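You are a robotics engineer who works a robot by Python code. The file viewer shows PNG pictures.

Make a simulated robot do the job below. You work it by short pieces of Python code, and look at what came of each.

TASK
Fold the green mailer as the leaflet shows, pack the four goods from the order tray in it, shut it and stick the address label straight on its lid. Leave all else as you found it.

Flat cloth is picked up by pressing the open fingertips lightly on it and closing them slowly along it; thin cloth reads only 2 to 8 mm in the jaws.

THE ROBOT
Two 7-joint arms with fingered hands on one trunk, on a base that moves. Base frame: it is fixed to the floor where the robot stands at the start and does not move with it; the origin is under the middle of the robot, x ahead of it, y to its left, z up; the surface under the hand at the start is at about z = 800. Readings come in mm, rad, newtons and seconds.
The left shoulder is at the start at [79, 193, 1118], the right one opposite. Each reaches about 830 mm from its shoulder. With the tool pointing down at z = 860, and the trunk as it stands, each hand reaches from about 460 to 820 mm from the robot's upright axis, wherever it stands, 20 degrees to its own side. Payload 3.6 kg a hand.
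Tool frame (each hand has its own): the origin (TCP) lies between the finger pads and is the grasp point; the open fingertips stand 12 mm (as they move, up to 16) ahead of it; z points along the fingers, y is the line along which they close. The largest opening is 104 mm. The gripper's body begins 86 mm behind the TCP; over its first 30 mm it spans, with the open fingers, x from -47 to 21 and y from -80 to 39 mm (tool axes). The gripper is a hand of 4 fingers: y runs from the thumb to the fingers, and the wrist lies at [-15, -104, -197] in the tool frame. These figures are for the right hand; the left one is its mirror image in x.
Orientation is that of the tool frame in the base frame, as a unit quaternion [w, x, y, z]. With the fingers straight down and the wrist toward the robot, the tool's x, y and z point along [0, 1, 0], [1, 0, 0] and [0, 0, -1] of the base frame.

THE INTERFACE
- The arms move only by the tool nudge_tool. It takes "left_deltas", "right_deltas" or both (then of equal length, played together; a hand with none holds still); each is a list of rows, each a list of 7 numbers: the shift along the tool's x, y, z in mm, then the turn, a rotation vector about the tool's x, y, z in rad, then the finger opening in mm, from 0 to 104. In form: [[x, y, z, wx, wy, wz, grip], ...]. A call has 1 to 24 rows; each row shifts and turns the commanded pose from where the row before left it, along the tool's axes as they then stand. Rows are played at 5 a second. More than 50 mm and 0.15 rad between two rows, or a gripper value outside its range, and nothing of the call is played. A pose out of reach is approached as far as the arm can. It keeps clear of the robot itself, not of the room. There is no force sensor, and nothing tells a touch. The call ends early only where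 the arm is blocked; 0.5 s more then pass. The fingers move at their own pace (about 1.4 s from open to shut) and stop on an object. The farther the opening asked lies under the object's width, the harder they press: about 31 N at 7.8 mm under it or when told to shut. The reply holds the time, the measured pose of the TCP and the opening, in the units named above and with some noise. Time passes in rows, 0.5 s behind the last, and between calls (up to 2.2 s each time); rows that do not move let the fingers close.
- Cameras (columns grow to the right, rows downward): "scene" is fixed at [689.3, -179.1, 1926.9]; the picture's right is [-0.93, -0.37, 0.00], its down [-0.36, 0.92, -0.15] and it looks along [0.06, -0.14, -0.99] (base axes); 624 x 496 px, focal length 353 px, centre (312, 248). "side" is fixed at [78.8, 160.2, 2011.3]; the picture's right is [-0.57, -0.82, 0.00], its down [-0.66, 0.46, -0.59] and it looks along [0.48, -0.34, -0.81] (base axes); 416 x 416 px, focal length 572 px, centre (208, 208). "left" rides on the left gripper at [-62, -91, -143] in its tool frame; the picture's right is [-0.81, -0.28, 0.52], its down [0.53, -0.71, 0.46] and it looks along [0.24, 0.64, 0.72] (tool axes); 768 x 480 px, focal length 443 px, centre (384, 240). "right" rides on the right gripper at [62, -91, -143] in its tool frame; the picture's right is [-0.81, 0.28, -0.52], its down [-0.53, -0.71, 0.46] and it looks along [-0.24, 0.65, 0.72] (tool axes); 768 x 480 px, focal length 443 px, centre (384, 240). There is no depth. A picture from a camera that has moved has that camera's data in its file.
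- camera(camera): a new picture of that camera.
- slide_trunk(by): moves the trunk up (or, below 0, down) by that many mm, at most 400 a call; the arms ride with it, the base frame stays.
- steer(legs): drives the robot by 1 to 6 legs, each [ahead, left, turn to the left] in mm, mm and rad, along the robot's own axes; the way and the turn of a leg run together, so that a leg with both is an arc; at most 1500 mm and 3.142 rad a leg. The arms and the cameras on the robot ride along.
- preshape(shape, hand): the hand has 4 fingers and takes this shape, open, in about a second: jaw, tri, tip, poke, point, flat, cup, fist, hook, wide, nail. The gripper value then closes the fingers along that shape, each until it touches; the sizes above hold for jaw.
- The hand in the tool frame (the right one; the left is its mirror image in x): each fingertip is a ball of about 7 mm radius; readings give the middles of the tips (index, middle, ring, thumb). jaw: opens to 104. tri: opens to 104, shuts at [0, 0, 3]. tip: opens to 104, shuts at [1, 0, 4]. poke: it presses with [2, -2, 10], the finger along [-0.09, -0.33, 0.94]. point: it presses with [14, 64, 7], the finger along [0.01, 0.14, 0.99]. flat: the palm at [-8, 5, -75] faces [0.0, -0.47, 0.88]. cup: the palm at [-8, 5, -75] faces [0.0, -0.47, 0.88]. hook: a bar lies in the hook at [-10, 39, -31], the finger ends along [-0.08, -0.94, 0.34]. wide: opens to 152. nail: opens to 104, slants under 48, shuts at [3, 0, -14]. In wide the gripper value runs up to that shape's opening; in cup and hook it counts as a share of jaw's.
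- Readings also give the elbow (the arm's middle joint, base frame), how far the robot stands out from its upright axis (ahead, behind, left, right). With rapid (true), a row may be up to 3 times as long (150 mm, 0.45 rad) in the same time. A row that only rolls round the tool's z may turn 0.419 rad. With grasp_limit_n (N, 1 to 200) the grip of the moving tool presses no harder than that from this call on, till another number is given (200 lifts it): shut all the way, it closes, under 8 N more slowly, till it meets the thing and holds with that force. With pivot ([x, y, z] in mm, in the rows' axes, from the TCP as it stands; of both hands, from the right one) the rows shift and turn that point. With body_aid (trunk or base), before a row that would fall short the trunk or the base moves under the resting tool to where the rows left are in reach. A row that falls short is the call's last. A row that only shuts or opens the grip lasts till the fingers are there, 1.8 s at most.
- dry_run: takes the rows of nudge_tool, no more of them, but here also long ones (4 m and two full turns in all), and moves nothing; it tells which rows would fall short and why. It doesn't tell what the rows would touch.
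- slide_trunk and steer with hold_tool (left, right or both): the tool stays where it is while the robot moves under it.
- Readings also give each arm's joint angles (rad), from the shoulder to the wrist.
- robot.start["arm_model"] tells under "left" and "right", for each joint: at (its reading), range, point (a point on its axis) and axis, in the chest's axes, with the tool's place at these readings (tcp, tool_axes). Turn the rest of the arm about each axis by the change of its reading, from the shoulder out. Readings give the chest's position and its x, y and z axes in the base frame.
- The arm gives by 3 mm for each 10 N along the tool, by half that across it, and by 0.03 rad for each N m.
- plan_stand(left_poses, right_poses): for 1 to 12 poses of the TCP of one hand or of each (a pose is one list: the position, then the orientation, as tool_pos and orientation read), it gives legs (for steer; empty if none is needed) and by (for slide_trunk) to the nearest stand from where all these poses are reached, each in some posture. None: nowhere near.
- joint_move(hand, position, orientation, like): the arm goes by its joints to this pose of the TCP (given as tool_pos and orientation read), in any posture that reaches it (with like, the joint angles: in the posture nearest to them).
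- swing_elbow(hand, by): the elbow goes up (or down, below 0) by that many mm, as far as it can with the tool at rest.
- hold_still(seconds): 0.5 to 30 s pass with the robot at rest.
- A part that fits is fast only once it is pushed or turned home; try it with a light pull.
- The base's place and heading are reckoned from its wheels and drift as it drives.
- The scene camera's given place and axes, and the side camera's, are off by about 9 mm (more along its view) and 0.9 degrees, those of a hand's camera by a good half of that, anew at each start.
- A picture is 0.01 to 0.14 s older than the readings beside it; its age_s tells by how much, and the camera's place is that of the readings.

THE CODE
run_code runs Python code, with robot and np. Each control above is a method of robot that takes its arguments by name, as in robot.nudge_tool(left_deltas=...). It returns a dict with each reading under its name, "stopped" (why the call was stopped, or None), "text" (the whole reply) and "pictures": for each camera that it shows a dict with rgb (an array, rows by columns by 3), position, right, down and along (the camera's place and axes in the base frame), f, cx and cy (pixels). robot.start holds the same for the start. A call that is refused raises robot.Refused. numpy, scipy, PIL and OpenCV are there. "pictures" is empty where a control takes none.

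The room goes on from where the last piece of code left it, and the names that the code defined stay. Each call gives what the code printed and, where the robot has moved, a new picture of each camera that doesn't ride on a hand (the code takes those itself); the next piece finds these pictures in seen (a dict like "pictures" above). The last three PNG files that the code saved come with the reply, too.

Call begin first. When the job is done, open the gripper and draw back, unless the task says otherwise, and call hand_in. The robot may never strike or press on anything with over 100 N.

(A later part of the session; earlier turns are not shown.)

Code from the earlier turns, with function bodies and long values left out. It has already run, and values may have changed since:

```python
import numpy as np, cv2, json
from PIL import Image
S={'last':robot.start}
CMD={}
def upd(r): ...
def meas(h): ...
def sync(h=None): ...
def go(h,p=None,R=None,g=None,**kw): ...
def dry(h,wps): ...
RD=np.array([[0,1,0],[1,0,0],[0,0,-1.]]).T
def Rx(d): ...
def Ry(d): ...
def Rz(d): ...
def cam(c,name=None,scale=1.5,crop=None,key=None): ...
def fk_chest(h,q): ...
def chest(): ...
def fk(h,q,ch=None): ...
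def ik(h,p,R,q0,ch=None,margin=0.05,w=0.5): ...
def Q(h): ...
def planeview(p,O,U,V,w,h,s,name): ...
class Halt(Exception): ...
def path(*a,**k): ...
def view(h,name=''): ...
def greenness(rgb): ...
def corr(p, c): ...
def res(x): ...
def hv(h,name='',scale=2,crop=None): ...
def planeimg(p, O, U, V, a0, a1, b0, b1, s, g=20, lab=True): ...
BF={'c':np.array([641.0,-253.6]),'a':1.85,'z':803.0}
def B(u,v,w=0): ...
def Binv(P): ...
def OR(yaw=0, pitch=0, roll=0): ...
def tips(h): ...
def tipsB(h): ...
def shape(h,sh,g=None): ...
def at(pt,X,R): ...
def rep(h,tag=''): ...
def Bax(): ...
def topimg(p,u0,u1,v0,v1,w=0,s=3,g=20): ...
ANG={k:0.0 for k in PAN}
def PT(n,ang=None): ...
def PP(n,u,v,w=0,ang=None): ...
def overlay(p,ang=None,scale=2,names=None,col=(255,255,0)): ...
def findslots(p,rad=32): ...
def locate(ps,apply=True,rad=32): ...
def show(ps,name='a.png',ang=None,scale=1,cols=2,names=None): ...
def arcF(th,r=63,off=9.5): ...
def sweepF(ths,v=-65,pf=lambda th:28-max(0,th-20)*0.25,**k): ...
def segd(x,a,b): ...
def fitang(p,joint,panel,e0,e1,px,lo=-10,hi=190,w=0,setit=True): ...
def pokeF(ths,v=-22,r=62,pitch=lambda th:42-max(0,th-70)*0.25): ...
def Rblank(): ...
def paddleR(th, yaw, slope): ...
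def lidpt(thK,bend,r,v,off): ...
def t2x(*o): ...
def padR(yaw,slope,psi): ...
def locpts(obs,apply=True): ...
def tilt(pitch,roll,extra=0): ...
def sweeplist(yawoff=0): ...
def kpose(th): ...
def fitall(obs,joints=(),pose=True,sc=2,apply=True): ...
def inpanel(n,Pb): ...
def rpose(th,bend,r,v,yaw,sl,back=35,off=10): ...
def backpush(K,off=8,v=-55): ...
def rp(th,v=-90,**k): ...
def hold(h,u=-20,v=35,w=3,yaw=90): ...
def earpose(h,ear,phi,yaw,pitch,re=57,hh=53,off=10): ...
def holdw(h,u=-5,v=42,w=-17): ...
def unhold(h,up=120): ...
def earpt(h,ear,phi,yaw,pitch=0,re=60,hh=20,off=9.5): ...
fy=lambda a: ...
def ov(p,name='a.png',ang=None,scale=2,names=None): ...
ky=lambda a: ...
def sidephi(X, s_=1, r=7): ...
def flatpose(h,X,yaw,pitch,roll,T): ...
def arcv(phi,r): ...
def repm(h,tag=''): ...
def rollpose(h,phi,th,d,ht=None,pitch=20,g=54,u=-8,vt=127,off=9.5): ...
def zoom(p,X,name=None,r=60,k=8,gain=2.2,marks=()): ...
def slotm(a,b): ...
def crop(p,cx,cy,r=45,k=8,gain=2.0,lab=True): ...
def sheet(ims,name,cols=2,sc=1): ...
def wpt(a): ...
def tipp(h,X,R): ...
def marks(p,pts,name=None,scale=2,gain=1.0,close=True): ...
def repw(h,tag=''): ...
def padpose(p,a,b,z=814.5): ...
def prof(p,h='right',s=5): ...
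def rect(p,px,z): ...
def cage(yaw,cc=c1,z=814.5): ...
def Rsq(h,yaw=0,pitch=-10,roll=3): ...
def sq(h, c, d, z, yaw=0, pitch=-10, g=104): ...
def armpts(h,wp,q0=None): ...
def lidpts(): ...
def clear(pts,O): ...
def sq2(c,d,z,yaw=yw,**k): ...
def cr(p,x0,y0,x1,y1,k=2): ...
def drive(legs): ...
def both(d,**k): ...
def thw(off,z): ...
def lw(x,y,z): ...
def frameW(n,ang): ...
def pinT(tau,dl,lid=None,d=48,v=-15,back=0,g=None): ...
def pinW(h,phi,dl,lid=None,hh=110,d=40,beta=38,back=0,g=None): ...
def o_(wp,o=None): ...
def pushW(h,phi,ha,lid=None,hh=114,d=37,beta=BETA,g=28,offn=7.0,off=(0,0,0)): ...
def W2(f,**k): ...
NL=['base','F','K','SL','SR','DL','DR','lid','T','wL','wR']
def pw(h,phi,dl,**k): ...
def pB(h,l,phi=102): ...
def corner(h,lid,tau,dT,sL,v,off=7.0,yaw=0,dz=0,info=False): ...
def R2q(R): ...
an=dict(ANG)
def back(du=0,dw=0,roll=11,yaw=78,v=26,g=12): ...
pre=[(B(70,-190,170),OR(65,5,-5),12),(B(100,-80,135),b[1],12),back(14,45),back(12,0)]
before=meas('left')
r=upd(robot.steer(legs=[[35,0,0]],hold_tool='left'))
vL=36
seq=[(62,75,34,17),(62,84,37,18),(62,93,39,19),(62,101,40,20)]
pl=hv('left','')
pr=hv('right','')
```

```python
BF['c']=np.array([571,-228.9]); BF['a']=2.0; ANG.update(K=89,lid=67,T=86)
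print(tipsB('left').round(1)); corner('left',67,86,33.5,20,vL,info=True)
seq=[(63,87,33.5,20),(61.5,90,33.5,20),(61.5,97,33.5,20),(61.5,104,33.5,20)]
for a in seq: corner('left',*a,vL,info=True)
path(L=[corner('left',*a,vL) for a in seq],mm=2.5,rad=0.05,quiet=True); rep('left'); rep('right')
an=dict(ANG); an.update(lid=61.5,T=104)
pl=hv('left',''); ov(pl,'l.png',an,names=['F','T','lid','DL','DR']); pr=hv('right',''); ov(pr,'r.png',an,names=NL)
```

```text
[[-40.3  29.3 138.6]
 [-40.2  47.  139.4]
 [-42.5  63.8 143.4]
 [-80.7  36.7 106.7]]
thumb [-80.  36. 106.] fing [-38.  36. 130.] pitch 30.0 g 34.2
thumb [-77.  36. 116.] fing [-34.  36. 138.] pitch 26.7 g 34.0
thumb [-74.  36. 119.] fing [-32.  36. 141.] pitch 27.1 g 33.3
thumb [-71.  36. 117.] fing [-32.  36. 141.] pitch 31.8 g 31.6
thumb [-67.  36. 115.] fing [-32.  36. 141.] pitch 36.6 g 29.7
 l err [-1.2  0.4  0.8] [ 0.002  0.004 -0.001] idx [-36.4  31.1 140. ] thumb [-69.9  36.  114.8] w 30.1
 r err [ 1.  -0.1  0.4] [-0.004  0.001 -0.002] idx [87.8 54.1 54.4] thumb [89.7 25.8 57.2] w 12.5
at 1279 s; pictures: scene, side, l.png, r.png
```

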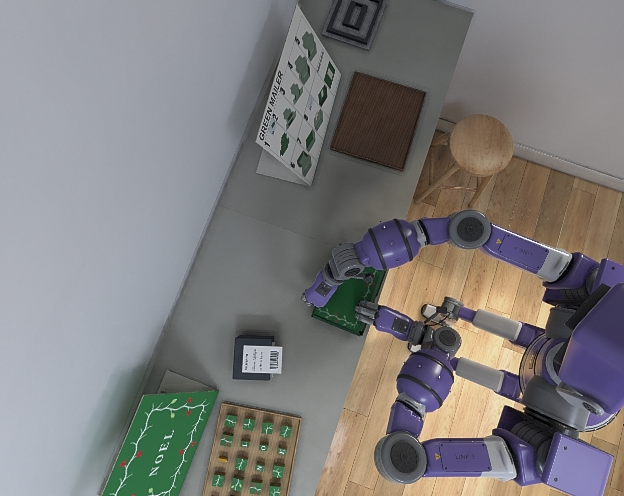

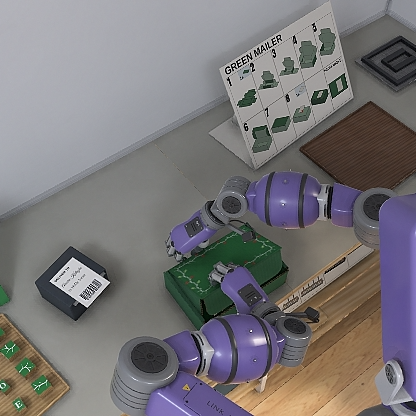

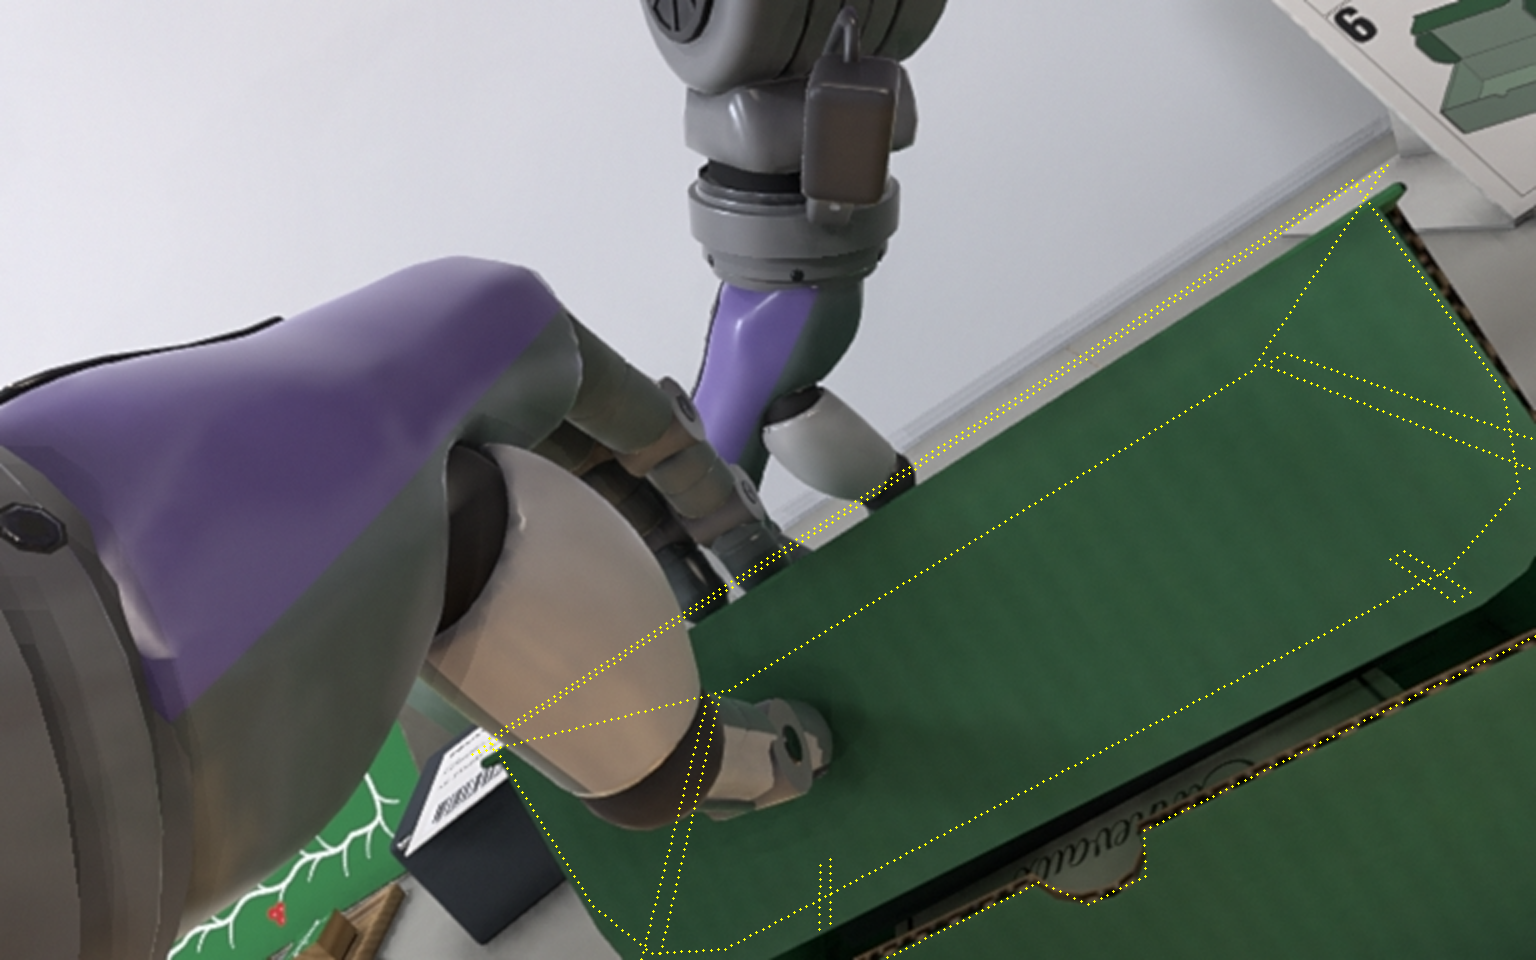

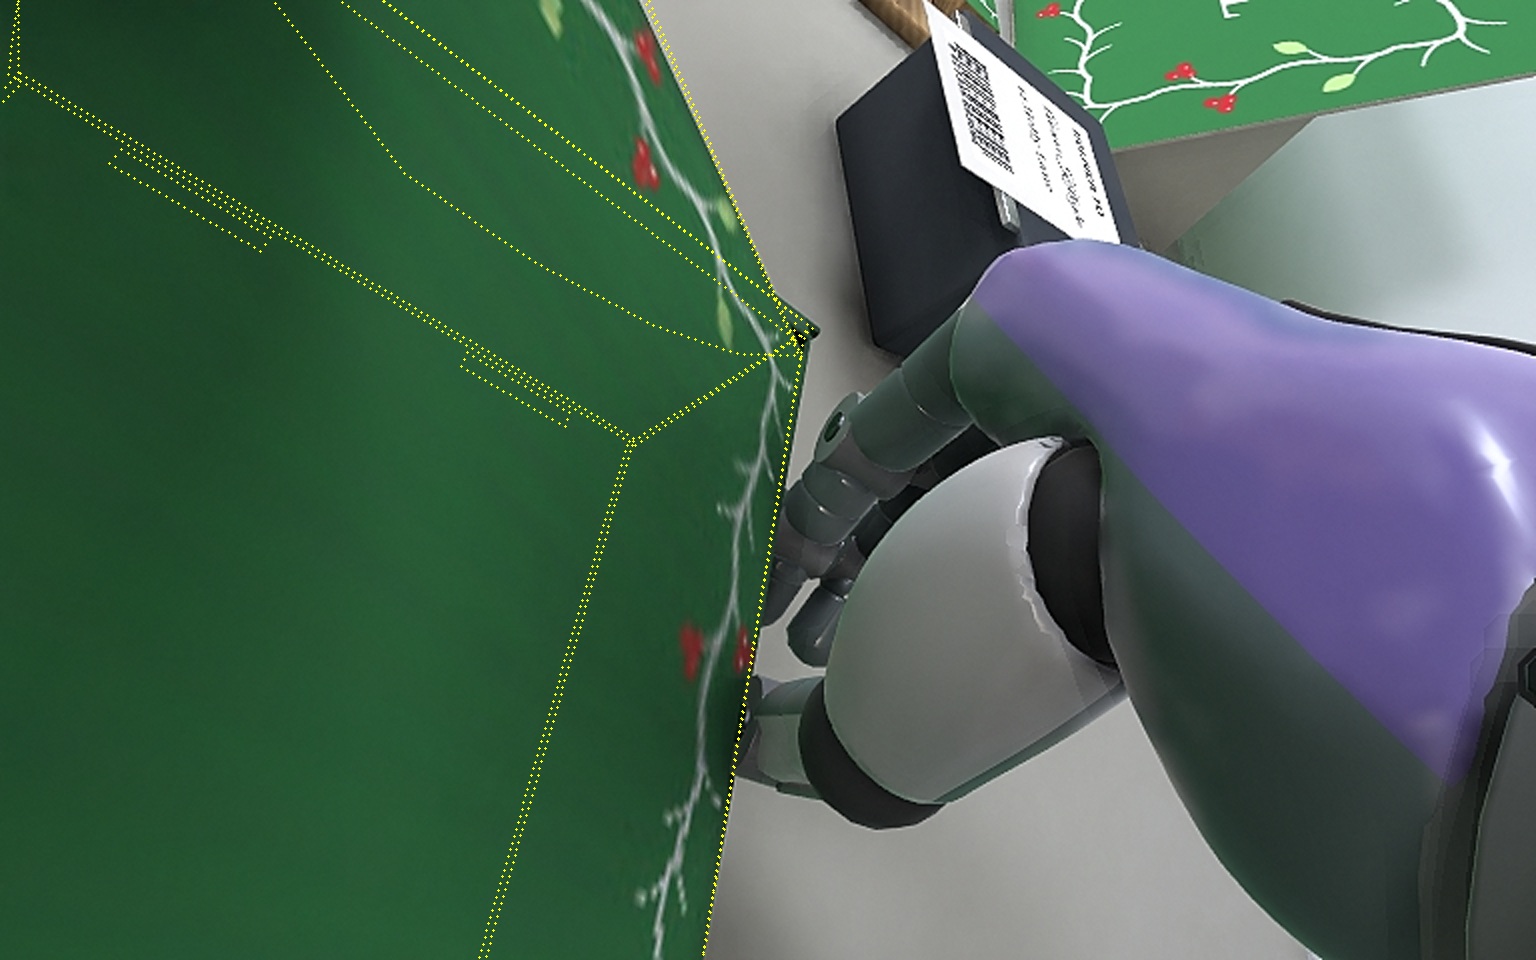

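```python
ANG.update(lid=64,T=98)
fitall([(pl,(1405,187),'lid',(298.6,-107.5,-1)),(pl,(482,762),'lid',(298.6,107.5,-1)),(pr,(820,330),'K',(149.2,115,-1.5)),(pl,(1145,826),'F',(-149,-11,0)),(pl,(1035,880),'F',(-149,11,0)),(pl,(1480,606),'T',(365,-80,-1.5)),(pl,(1528,573),'T',(358.5,-96,-1.5))],joints=('lid','T','K'))
def tipinfo(an=None):
    print('tip',PP('T',365,0,-1.5,an).round(1),'rim in',PP('F',-149,0,1.5,an).round(1),'ridge',PP('T',298.6,0,0,an).round(1))
tipinfo()
for l in (66,68,70,72): tipinfo(dict(ANG,lid=l))
M=PT('T'); th=np.linalg.inv(M)@np.r_[tipsB('left')[3],1]; print('thumb on tuck',th.round(1)); fi=np.linalg.inv(PT('lid'))@np.r_[tipsB('left')[0],1]; print('idx on lid',fi.round(1))
```

```text
pose [ 572.2 -227.9] 1.26 {'lid': np.float64(64.1), 'T': np.float64(102.1), 'K': np.float64(89.3)} res [  1.   7.   0.   8.  -2.   6.  -6.   3.  -3.   1.  -4.   4.   8. -20.]
tip [-73.4   0.   74.3] rim in [-79.8   0.   71.6] ridge [-55.4   0.  138.3]
tip [-73.4   0.   69.5] rim in [-79.8   0.   71.6] ridge [-57.5   0.  134. ]
tip [-73.2   0.   64.2] rim in [-79.8   0.   71.6] ridge [-59.6   0.  129.2]
tip [-72.9   0.   59. ] rim in [-79.8   0.   71.6] ridge [-61.5   0.  124.4]
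tip [-72.3   0.   53.7] rim in [-79.8   0.   71.6] ridge [-63.3   0.  119.5]
thumb on tuck [325.4  34.2  -9.8   1. ]
idx on lid [282.9  29.7 -10.5   1. ]
at 1279 s; pictures: none, as the robot has not moved
```

```python
ANG['K']=89
seq=[(64,104,33.5,20),(67.5,103,33.5,20)]
path(L=[corner('left',*a,vL-1) for a in seq],mm=2.5,rad=0.05,quiet=True); rep('left'); rep('right')
an=dict(ANG); an.update(lid=70,T=100)
pl=hv('left',''); ov(pl,'l.png',an,names=['F','T','lid'])
Image.fromarray(np.clip(cv2.resize(np.asarray(pl['rgb']).astype(np.float32)[200:480,340:768],None,fx=3.5,fy=3.5,interpolation=cv2.INTER_CUBIC)*2.4,0,255).astype(np.uint8)).save('a.png')
```

```text
l err [-1.6 -0.8  0.8] [-0.002 -0.002 -0.005] idx [-41.9  28.4 127.2] thumb [-73.4  34.1 101.1] w 29.7
 r err [1.4 0.9 1.3] [-0.004  0.001 -0.002] idx [86.3 55.3 55.3] thumb [86.9 27.9 57.2] w 12.1
at 1281 s; pictures: scene, side, l.png, a.png
```

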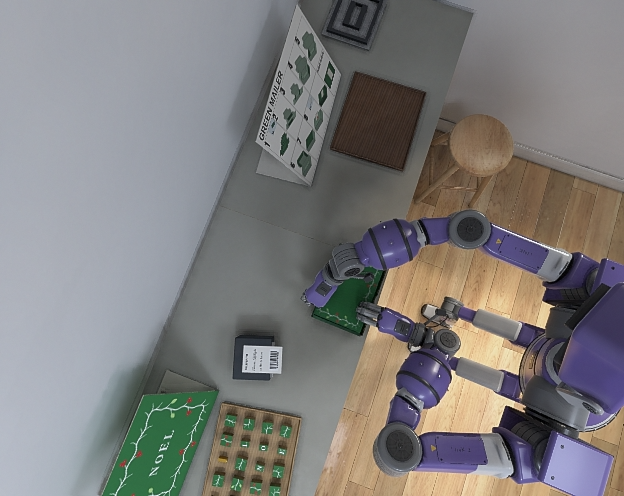

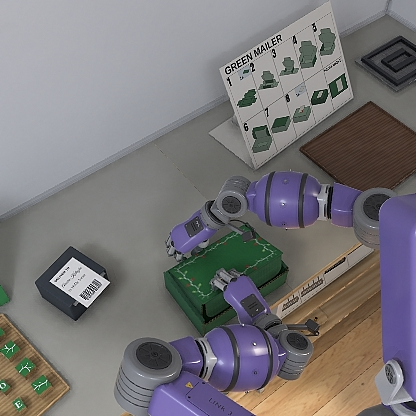

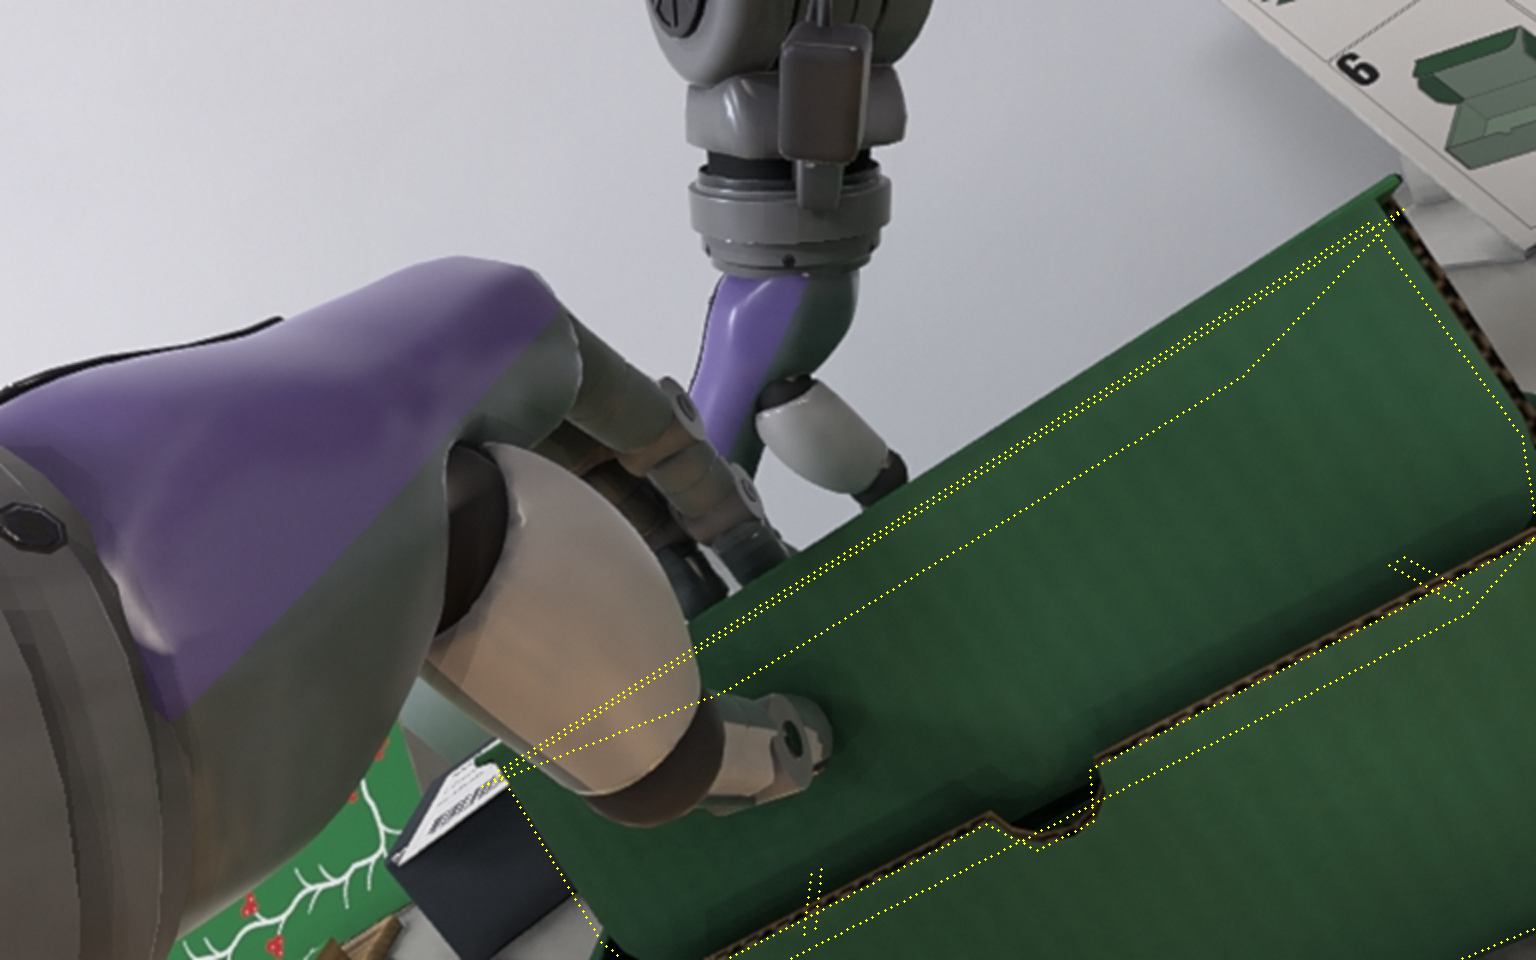

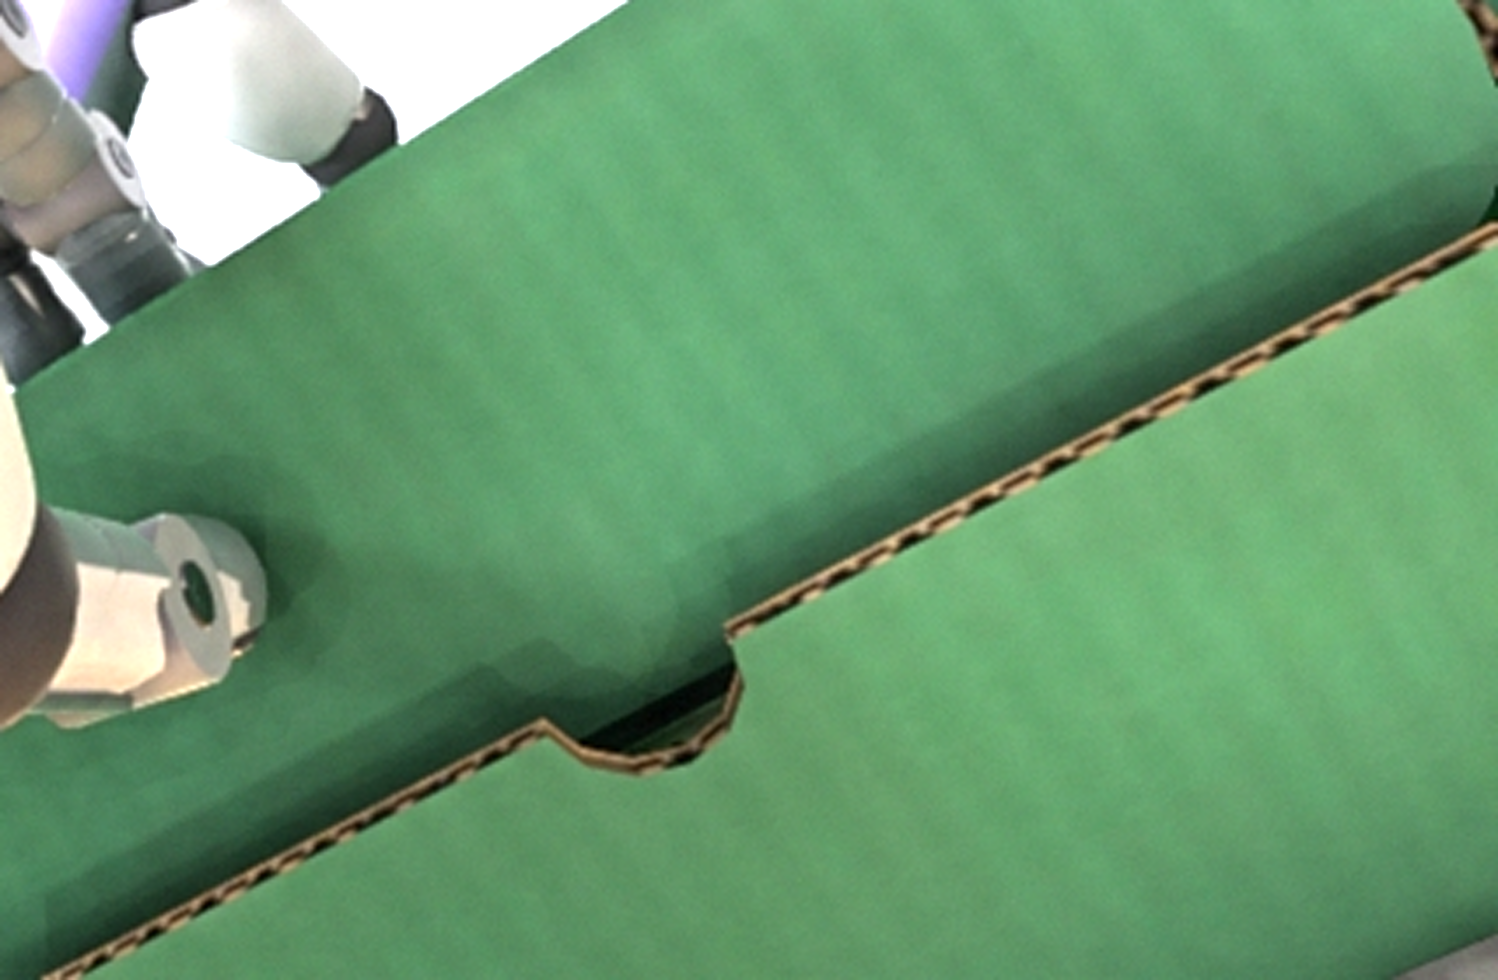

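```python
path(L=[corner('left',72.5,99,33.5,20,vL-1)],mm=2.5,rad=0.05,quiet=True); rep('left')
def onlid(lid,pitch,sL=20,v=vL-1,g=30,off=7.0,yaw=0,h='left'):
    an=dict(ANG); an['lid']=lid; F_=PP('lid',298.6-sL,v,-off,an); R=OR(yaw,pitch)
    return (at([0,g/2+7,3.8],B(*F_),R),R,g)
path(L=[onlid(73,p) for p in (32,20,8)],mm=3,rad=0.06,quiet=True); rep('left'); rep('right')
an.update(lid=73,T=90)
pl=hv('left',''); ov(pl,'l.png',an,names=['F','T','lid'])
```

```text
l err [ 0.3 -0.7  0. ] [ 0.002  0.004 -0.001] idx [-44.8  27.9 116.9] thumb [-77.4  34.4  87.1] w 31.2
 l err [1.5 0.9 1.8] [0.007 0.001 0.005] idx [-42.   30.1 119. ] thumb [-86.7  36.1 113.5] w 30.2
 r err [ 0.5  0.3 -0.1] [-0.004  0.001 -0.002] idx [85.5 53.8 54.9] thumb [86.7 26.4 57.5] w 13.7
at 1285 s; pictures: scene, side, l.png
```

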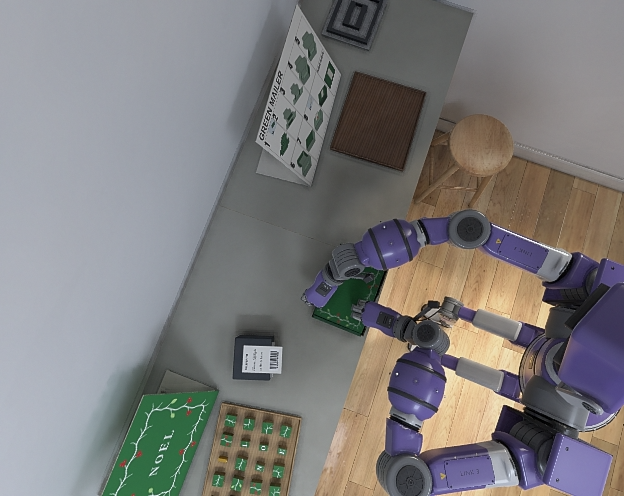

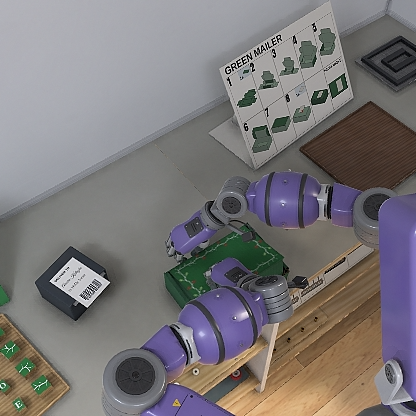

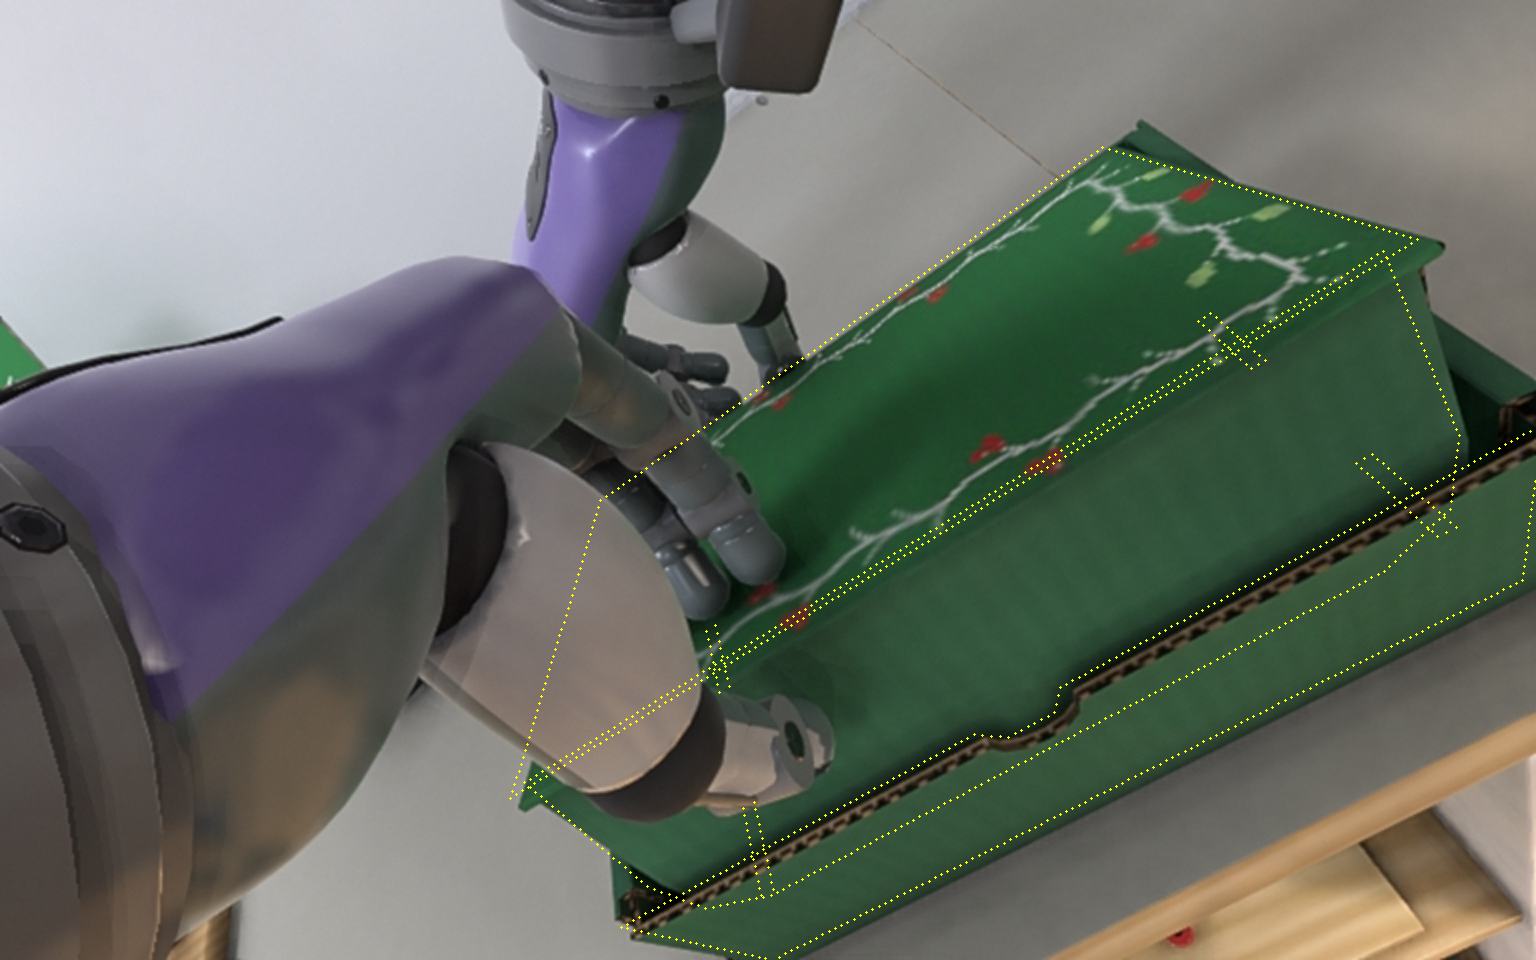

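```python
path(Rr=[back(14,0),back(16,50),(B(100,-120,150),OR(70,5,-8),12),(B(0,-230,170),OR(50,20),30)],mm=20,quiet=True)
for l,p in ((79,0),(85,-6),(89,-8),(91,-8)):
    path(L=[onlid(l,p)],mm=3,rad=0.06,quiet=True); rep('left',l)
an.update(lid=91,T=88)
pr=hv('right',''); ov(pr,'r.png',an,names=['F','K','lid','DL','DR','SR']); pl=hv('left',''); ov(pl,'l.png',an,names=['F','lid'])
```

```text
79 l err [0.4 0.2 3.4] [0.001 0.001 0.001] idx [-47.3  29.3 107.8] thumb [-92.3  35.5 108.5] w 30.8
85 l err [-0.3 -0.8  0.5] [0.001 0.003 0.006] idx [-49.7  28.8  90.9] thumb [-95.5  34.4  97.1] w 30.9
89 l err [ 0.5 -1.2  1. ] [0.003 0.001 0.003] idx [-51.9  28.2  82.5] thumb [-95.6  34.   90.1] w 29.0
91 l err [ 0.   0.4 -0. ] [0.    0.001 0.004] idx [-52.6  29.8  77. ] thumb [-96.3  35.6  84.6] w 30.1
at 1294 s; pictures: scene, side, r.png, l.png
```

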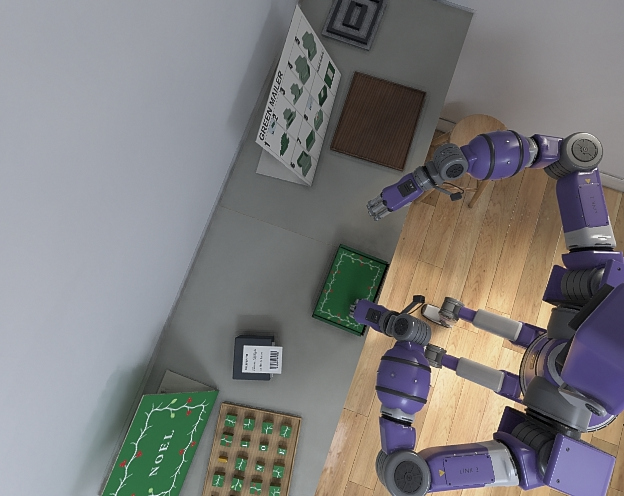

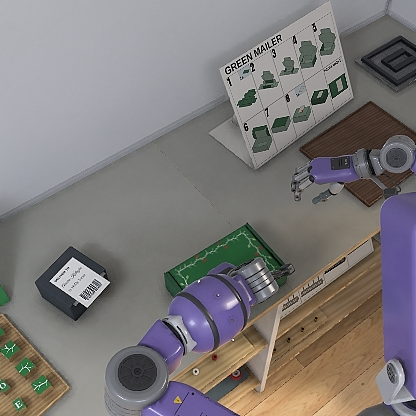

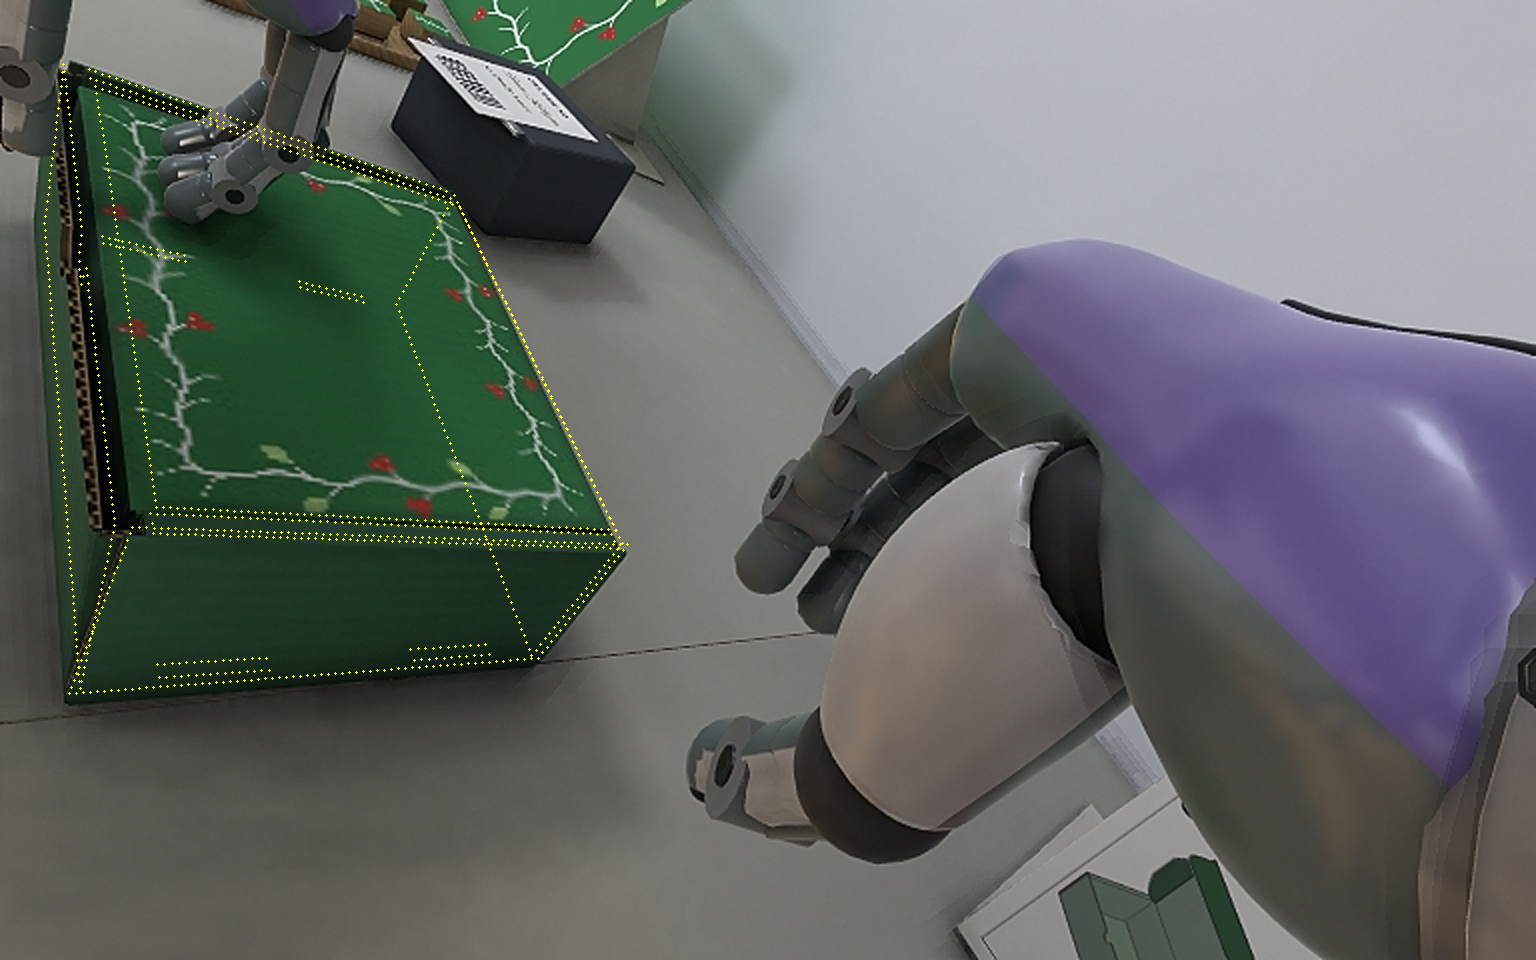

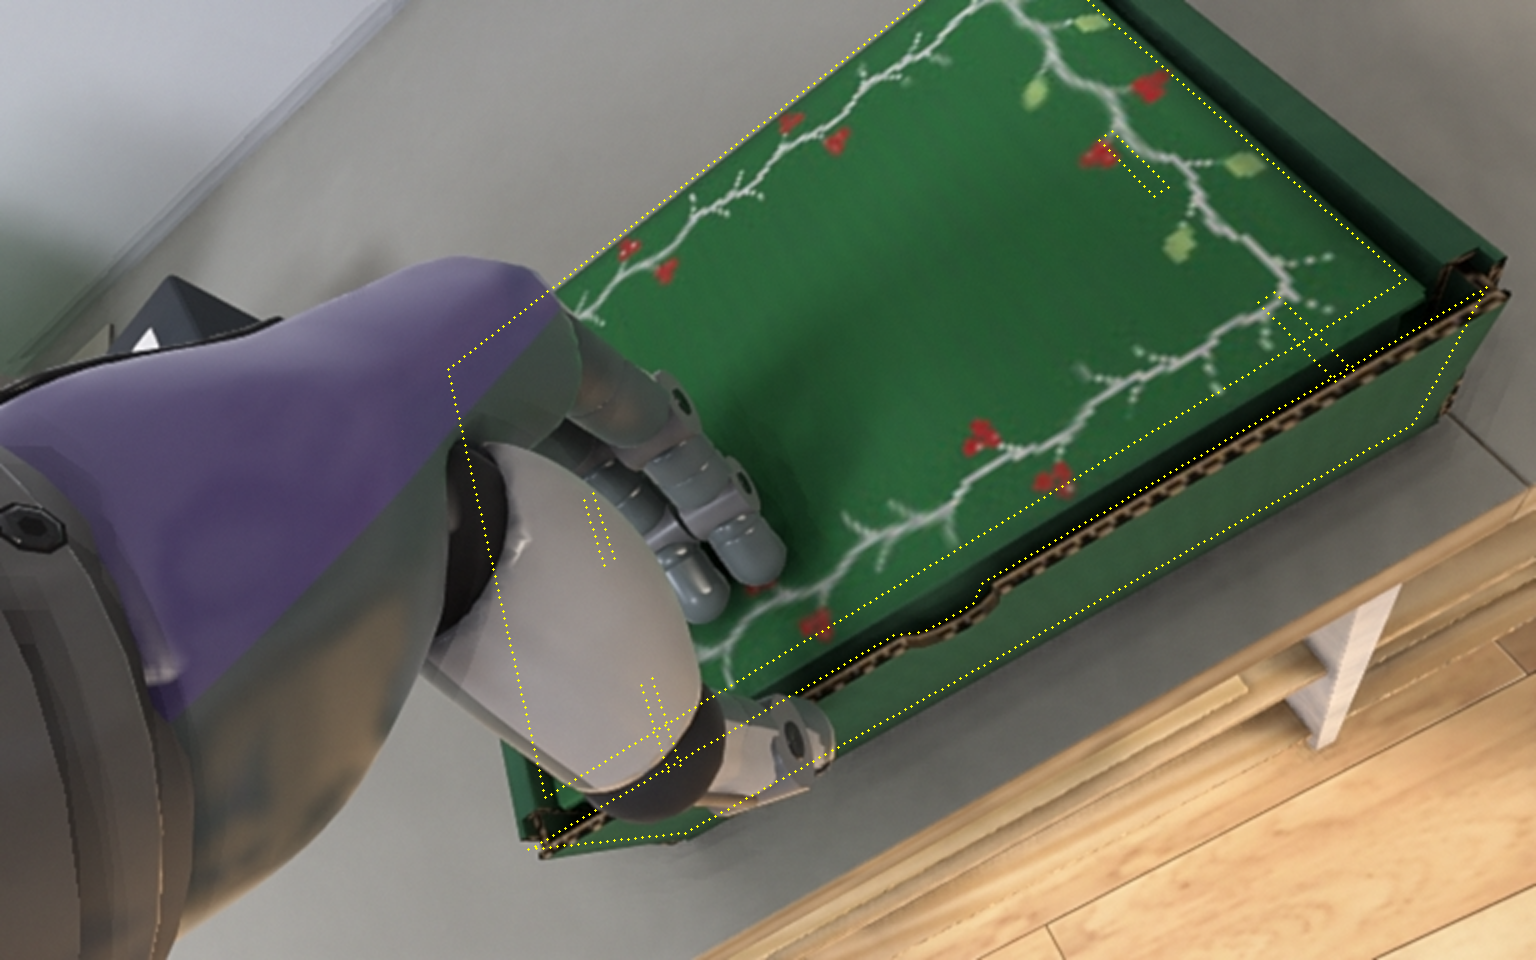

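```python
r0=pr
go('left',CMD['left'][0]+[0,0,12],mm=1,quiet=True); r1=hv('right','')
go('left',CMD['left'][0]+[0,0,50],mm=4,quiet=True); r2=hv('right','')
upd(robot.hold_still(seconds=5)); r3=hv('right','')
sheet([np.clip(cr(p,0,0,340,370,2)*1.5,0,255) for p in (r0,r1,r2,r3)],'a.png')
```

```text
at 1305 s; pictures: scene, side, a.png
```

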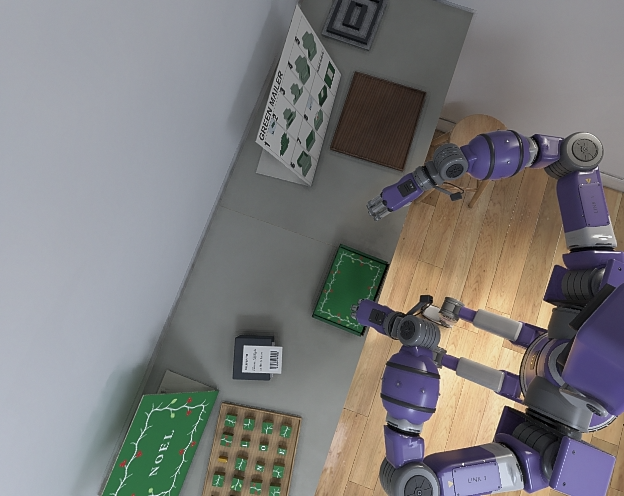

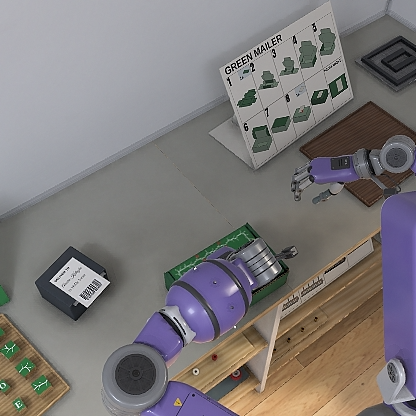

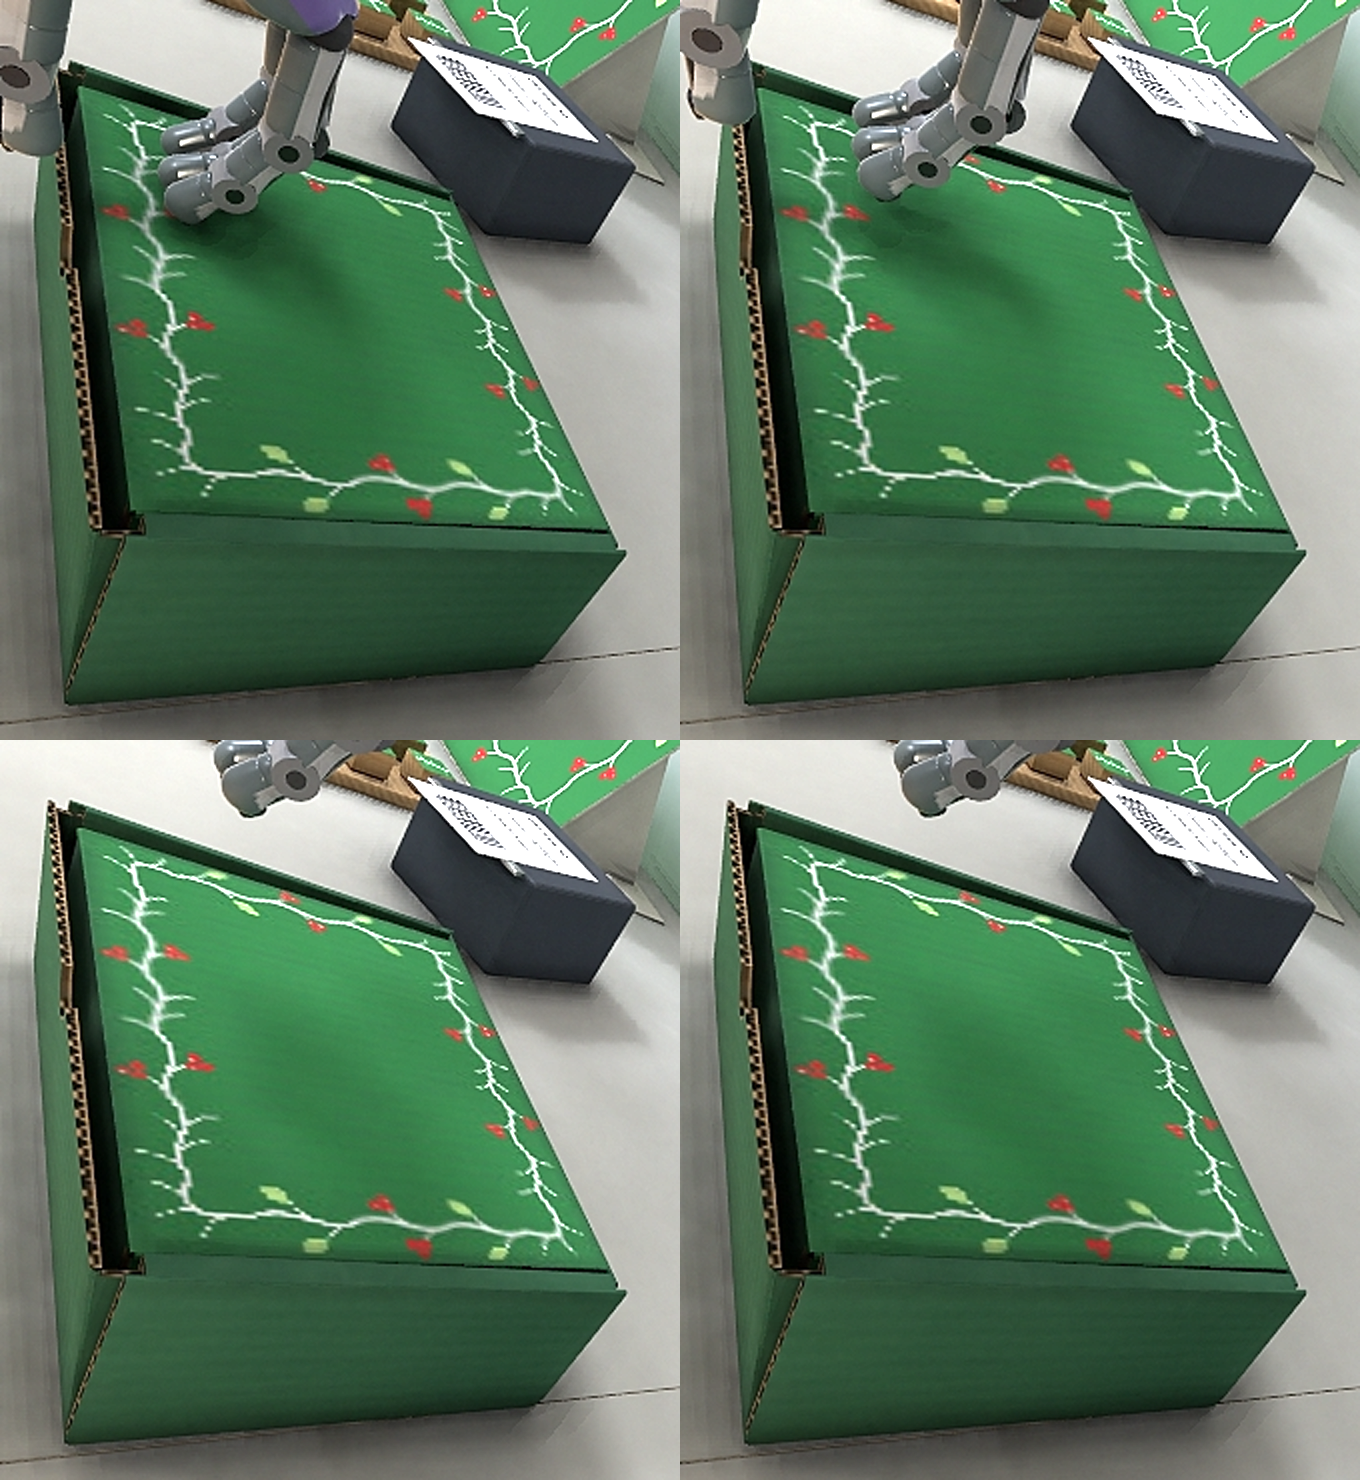

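```python
ANG.update(lid=92,T=88,K=89.5)
path(L=[(B(-40,120,190),OR(-10,10),30),(np.array([640,40,960.]),Rz(5)@Ry(-25)@RD,60)],quiet=True)
la=hv('left','l.png')
go('left',[620,110,925],Rz(-25)@Ry(-45)@RD,quiet=True); lb=hv('left','a.png'); print(S['last']['left_joint angles'])
```

```text
[0.929, 1.25, -0.525, 1.588, -0.45, 0.253, 1.682]
at 1309 s; pictures: scene, side, l.png, a.png
```

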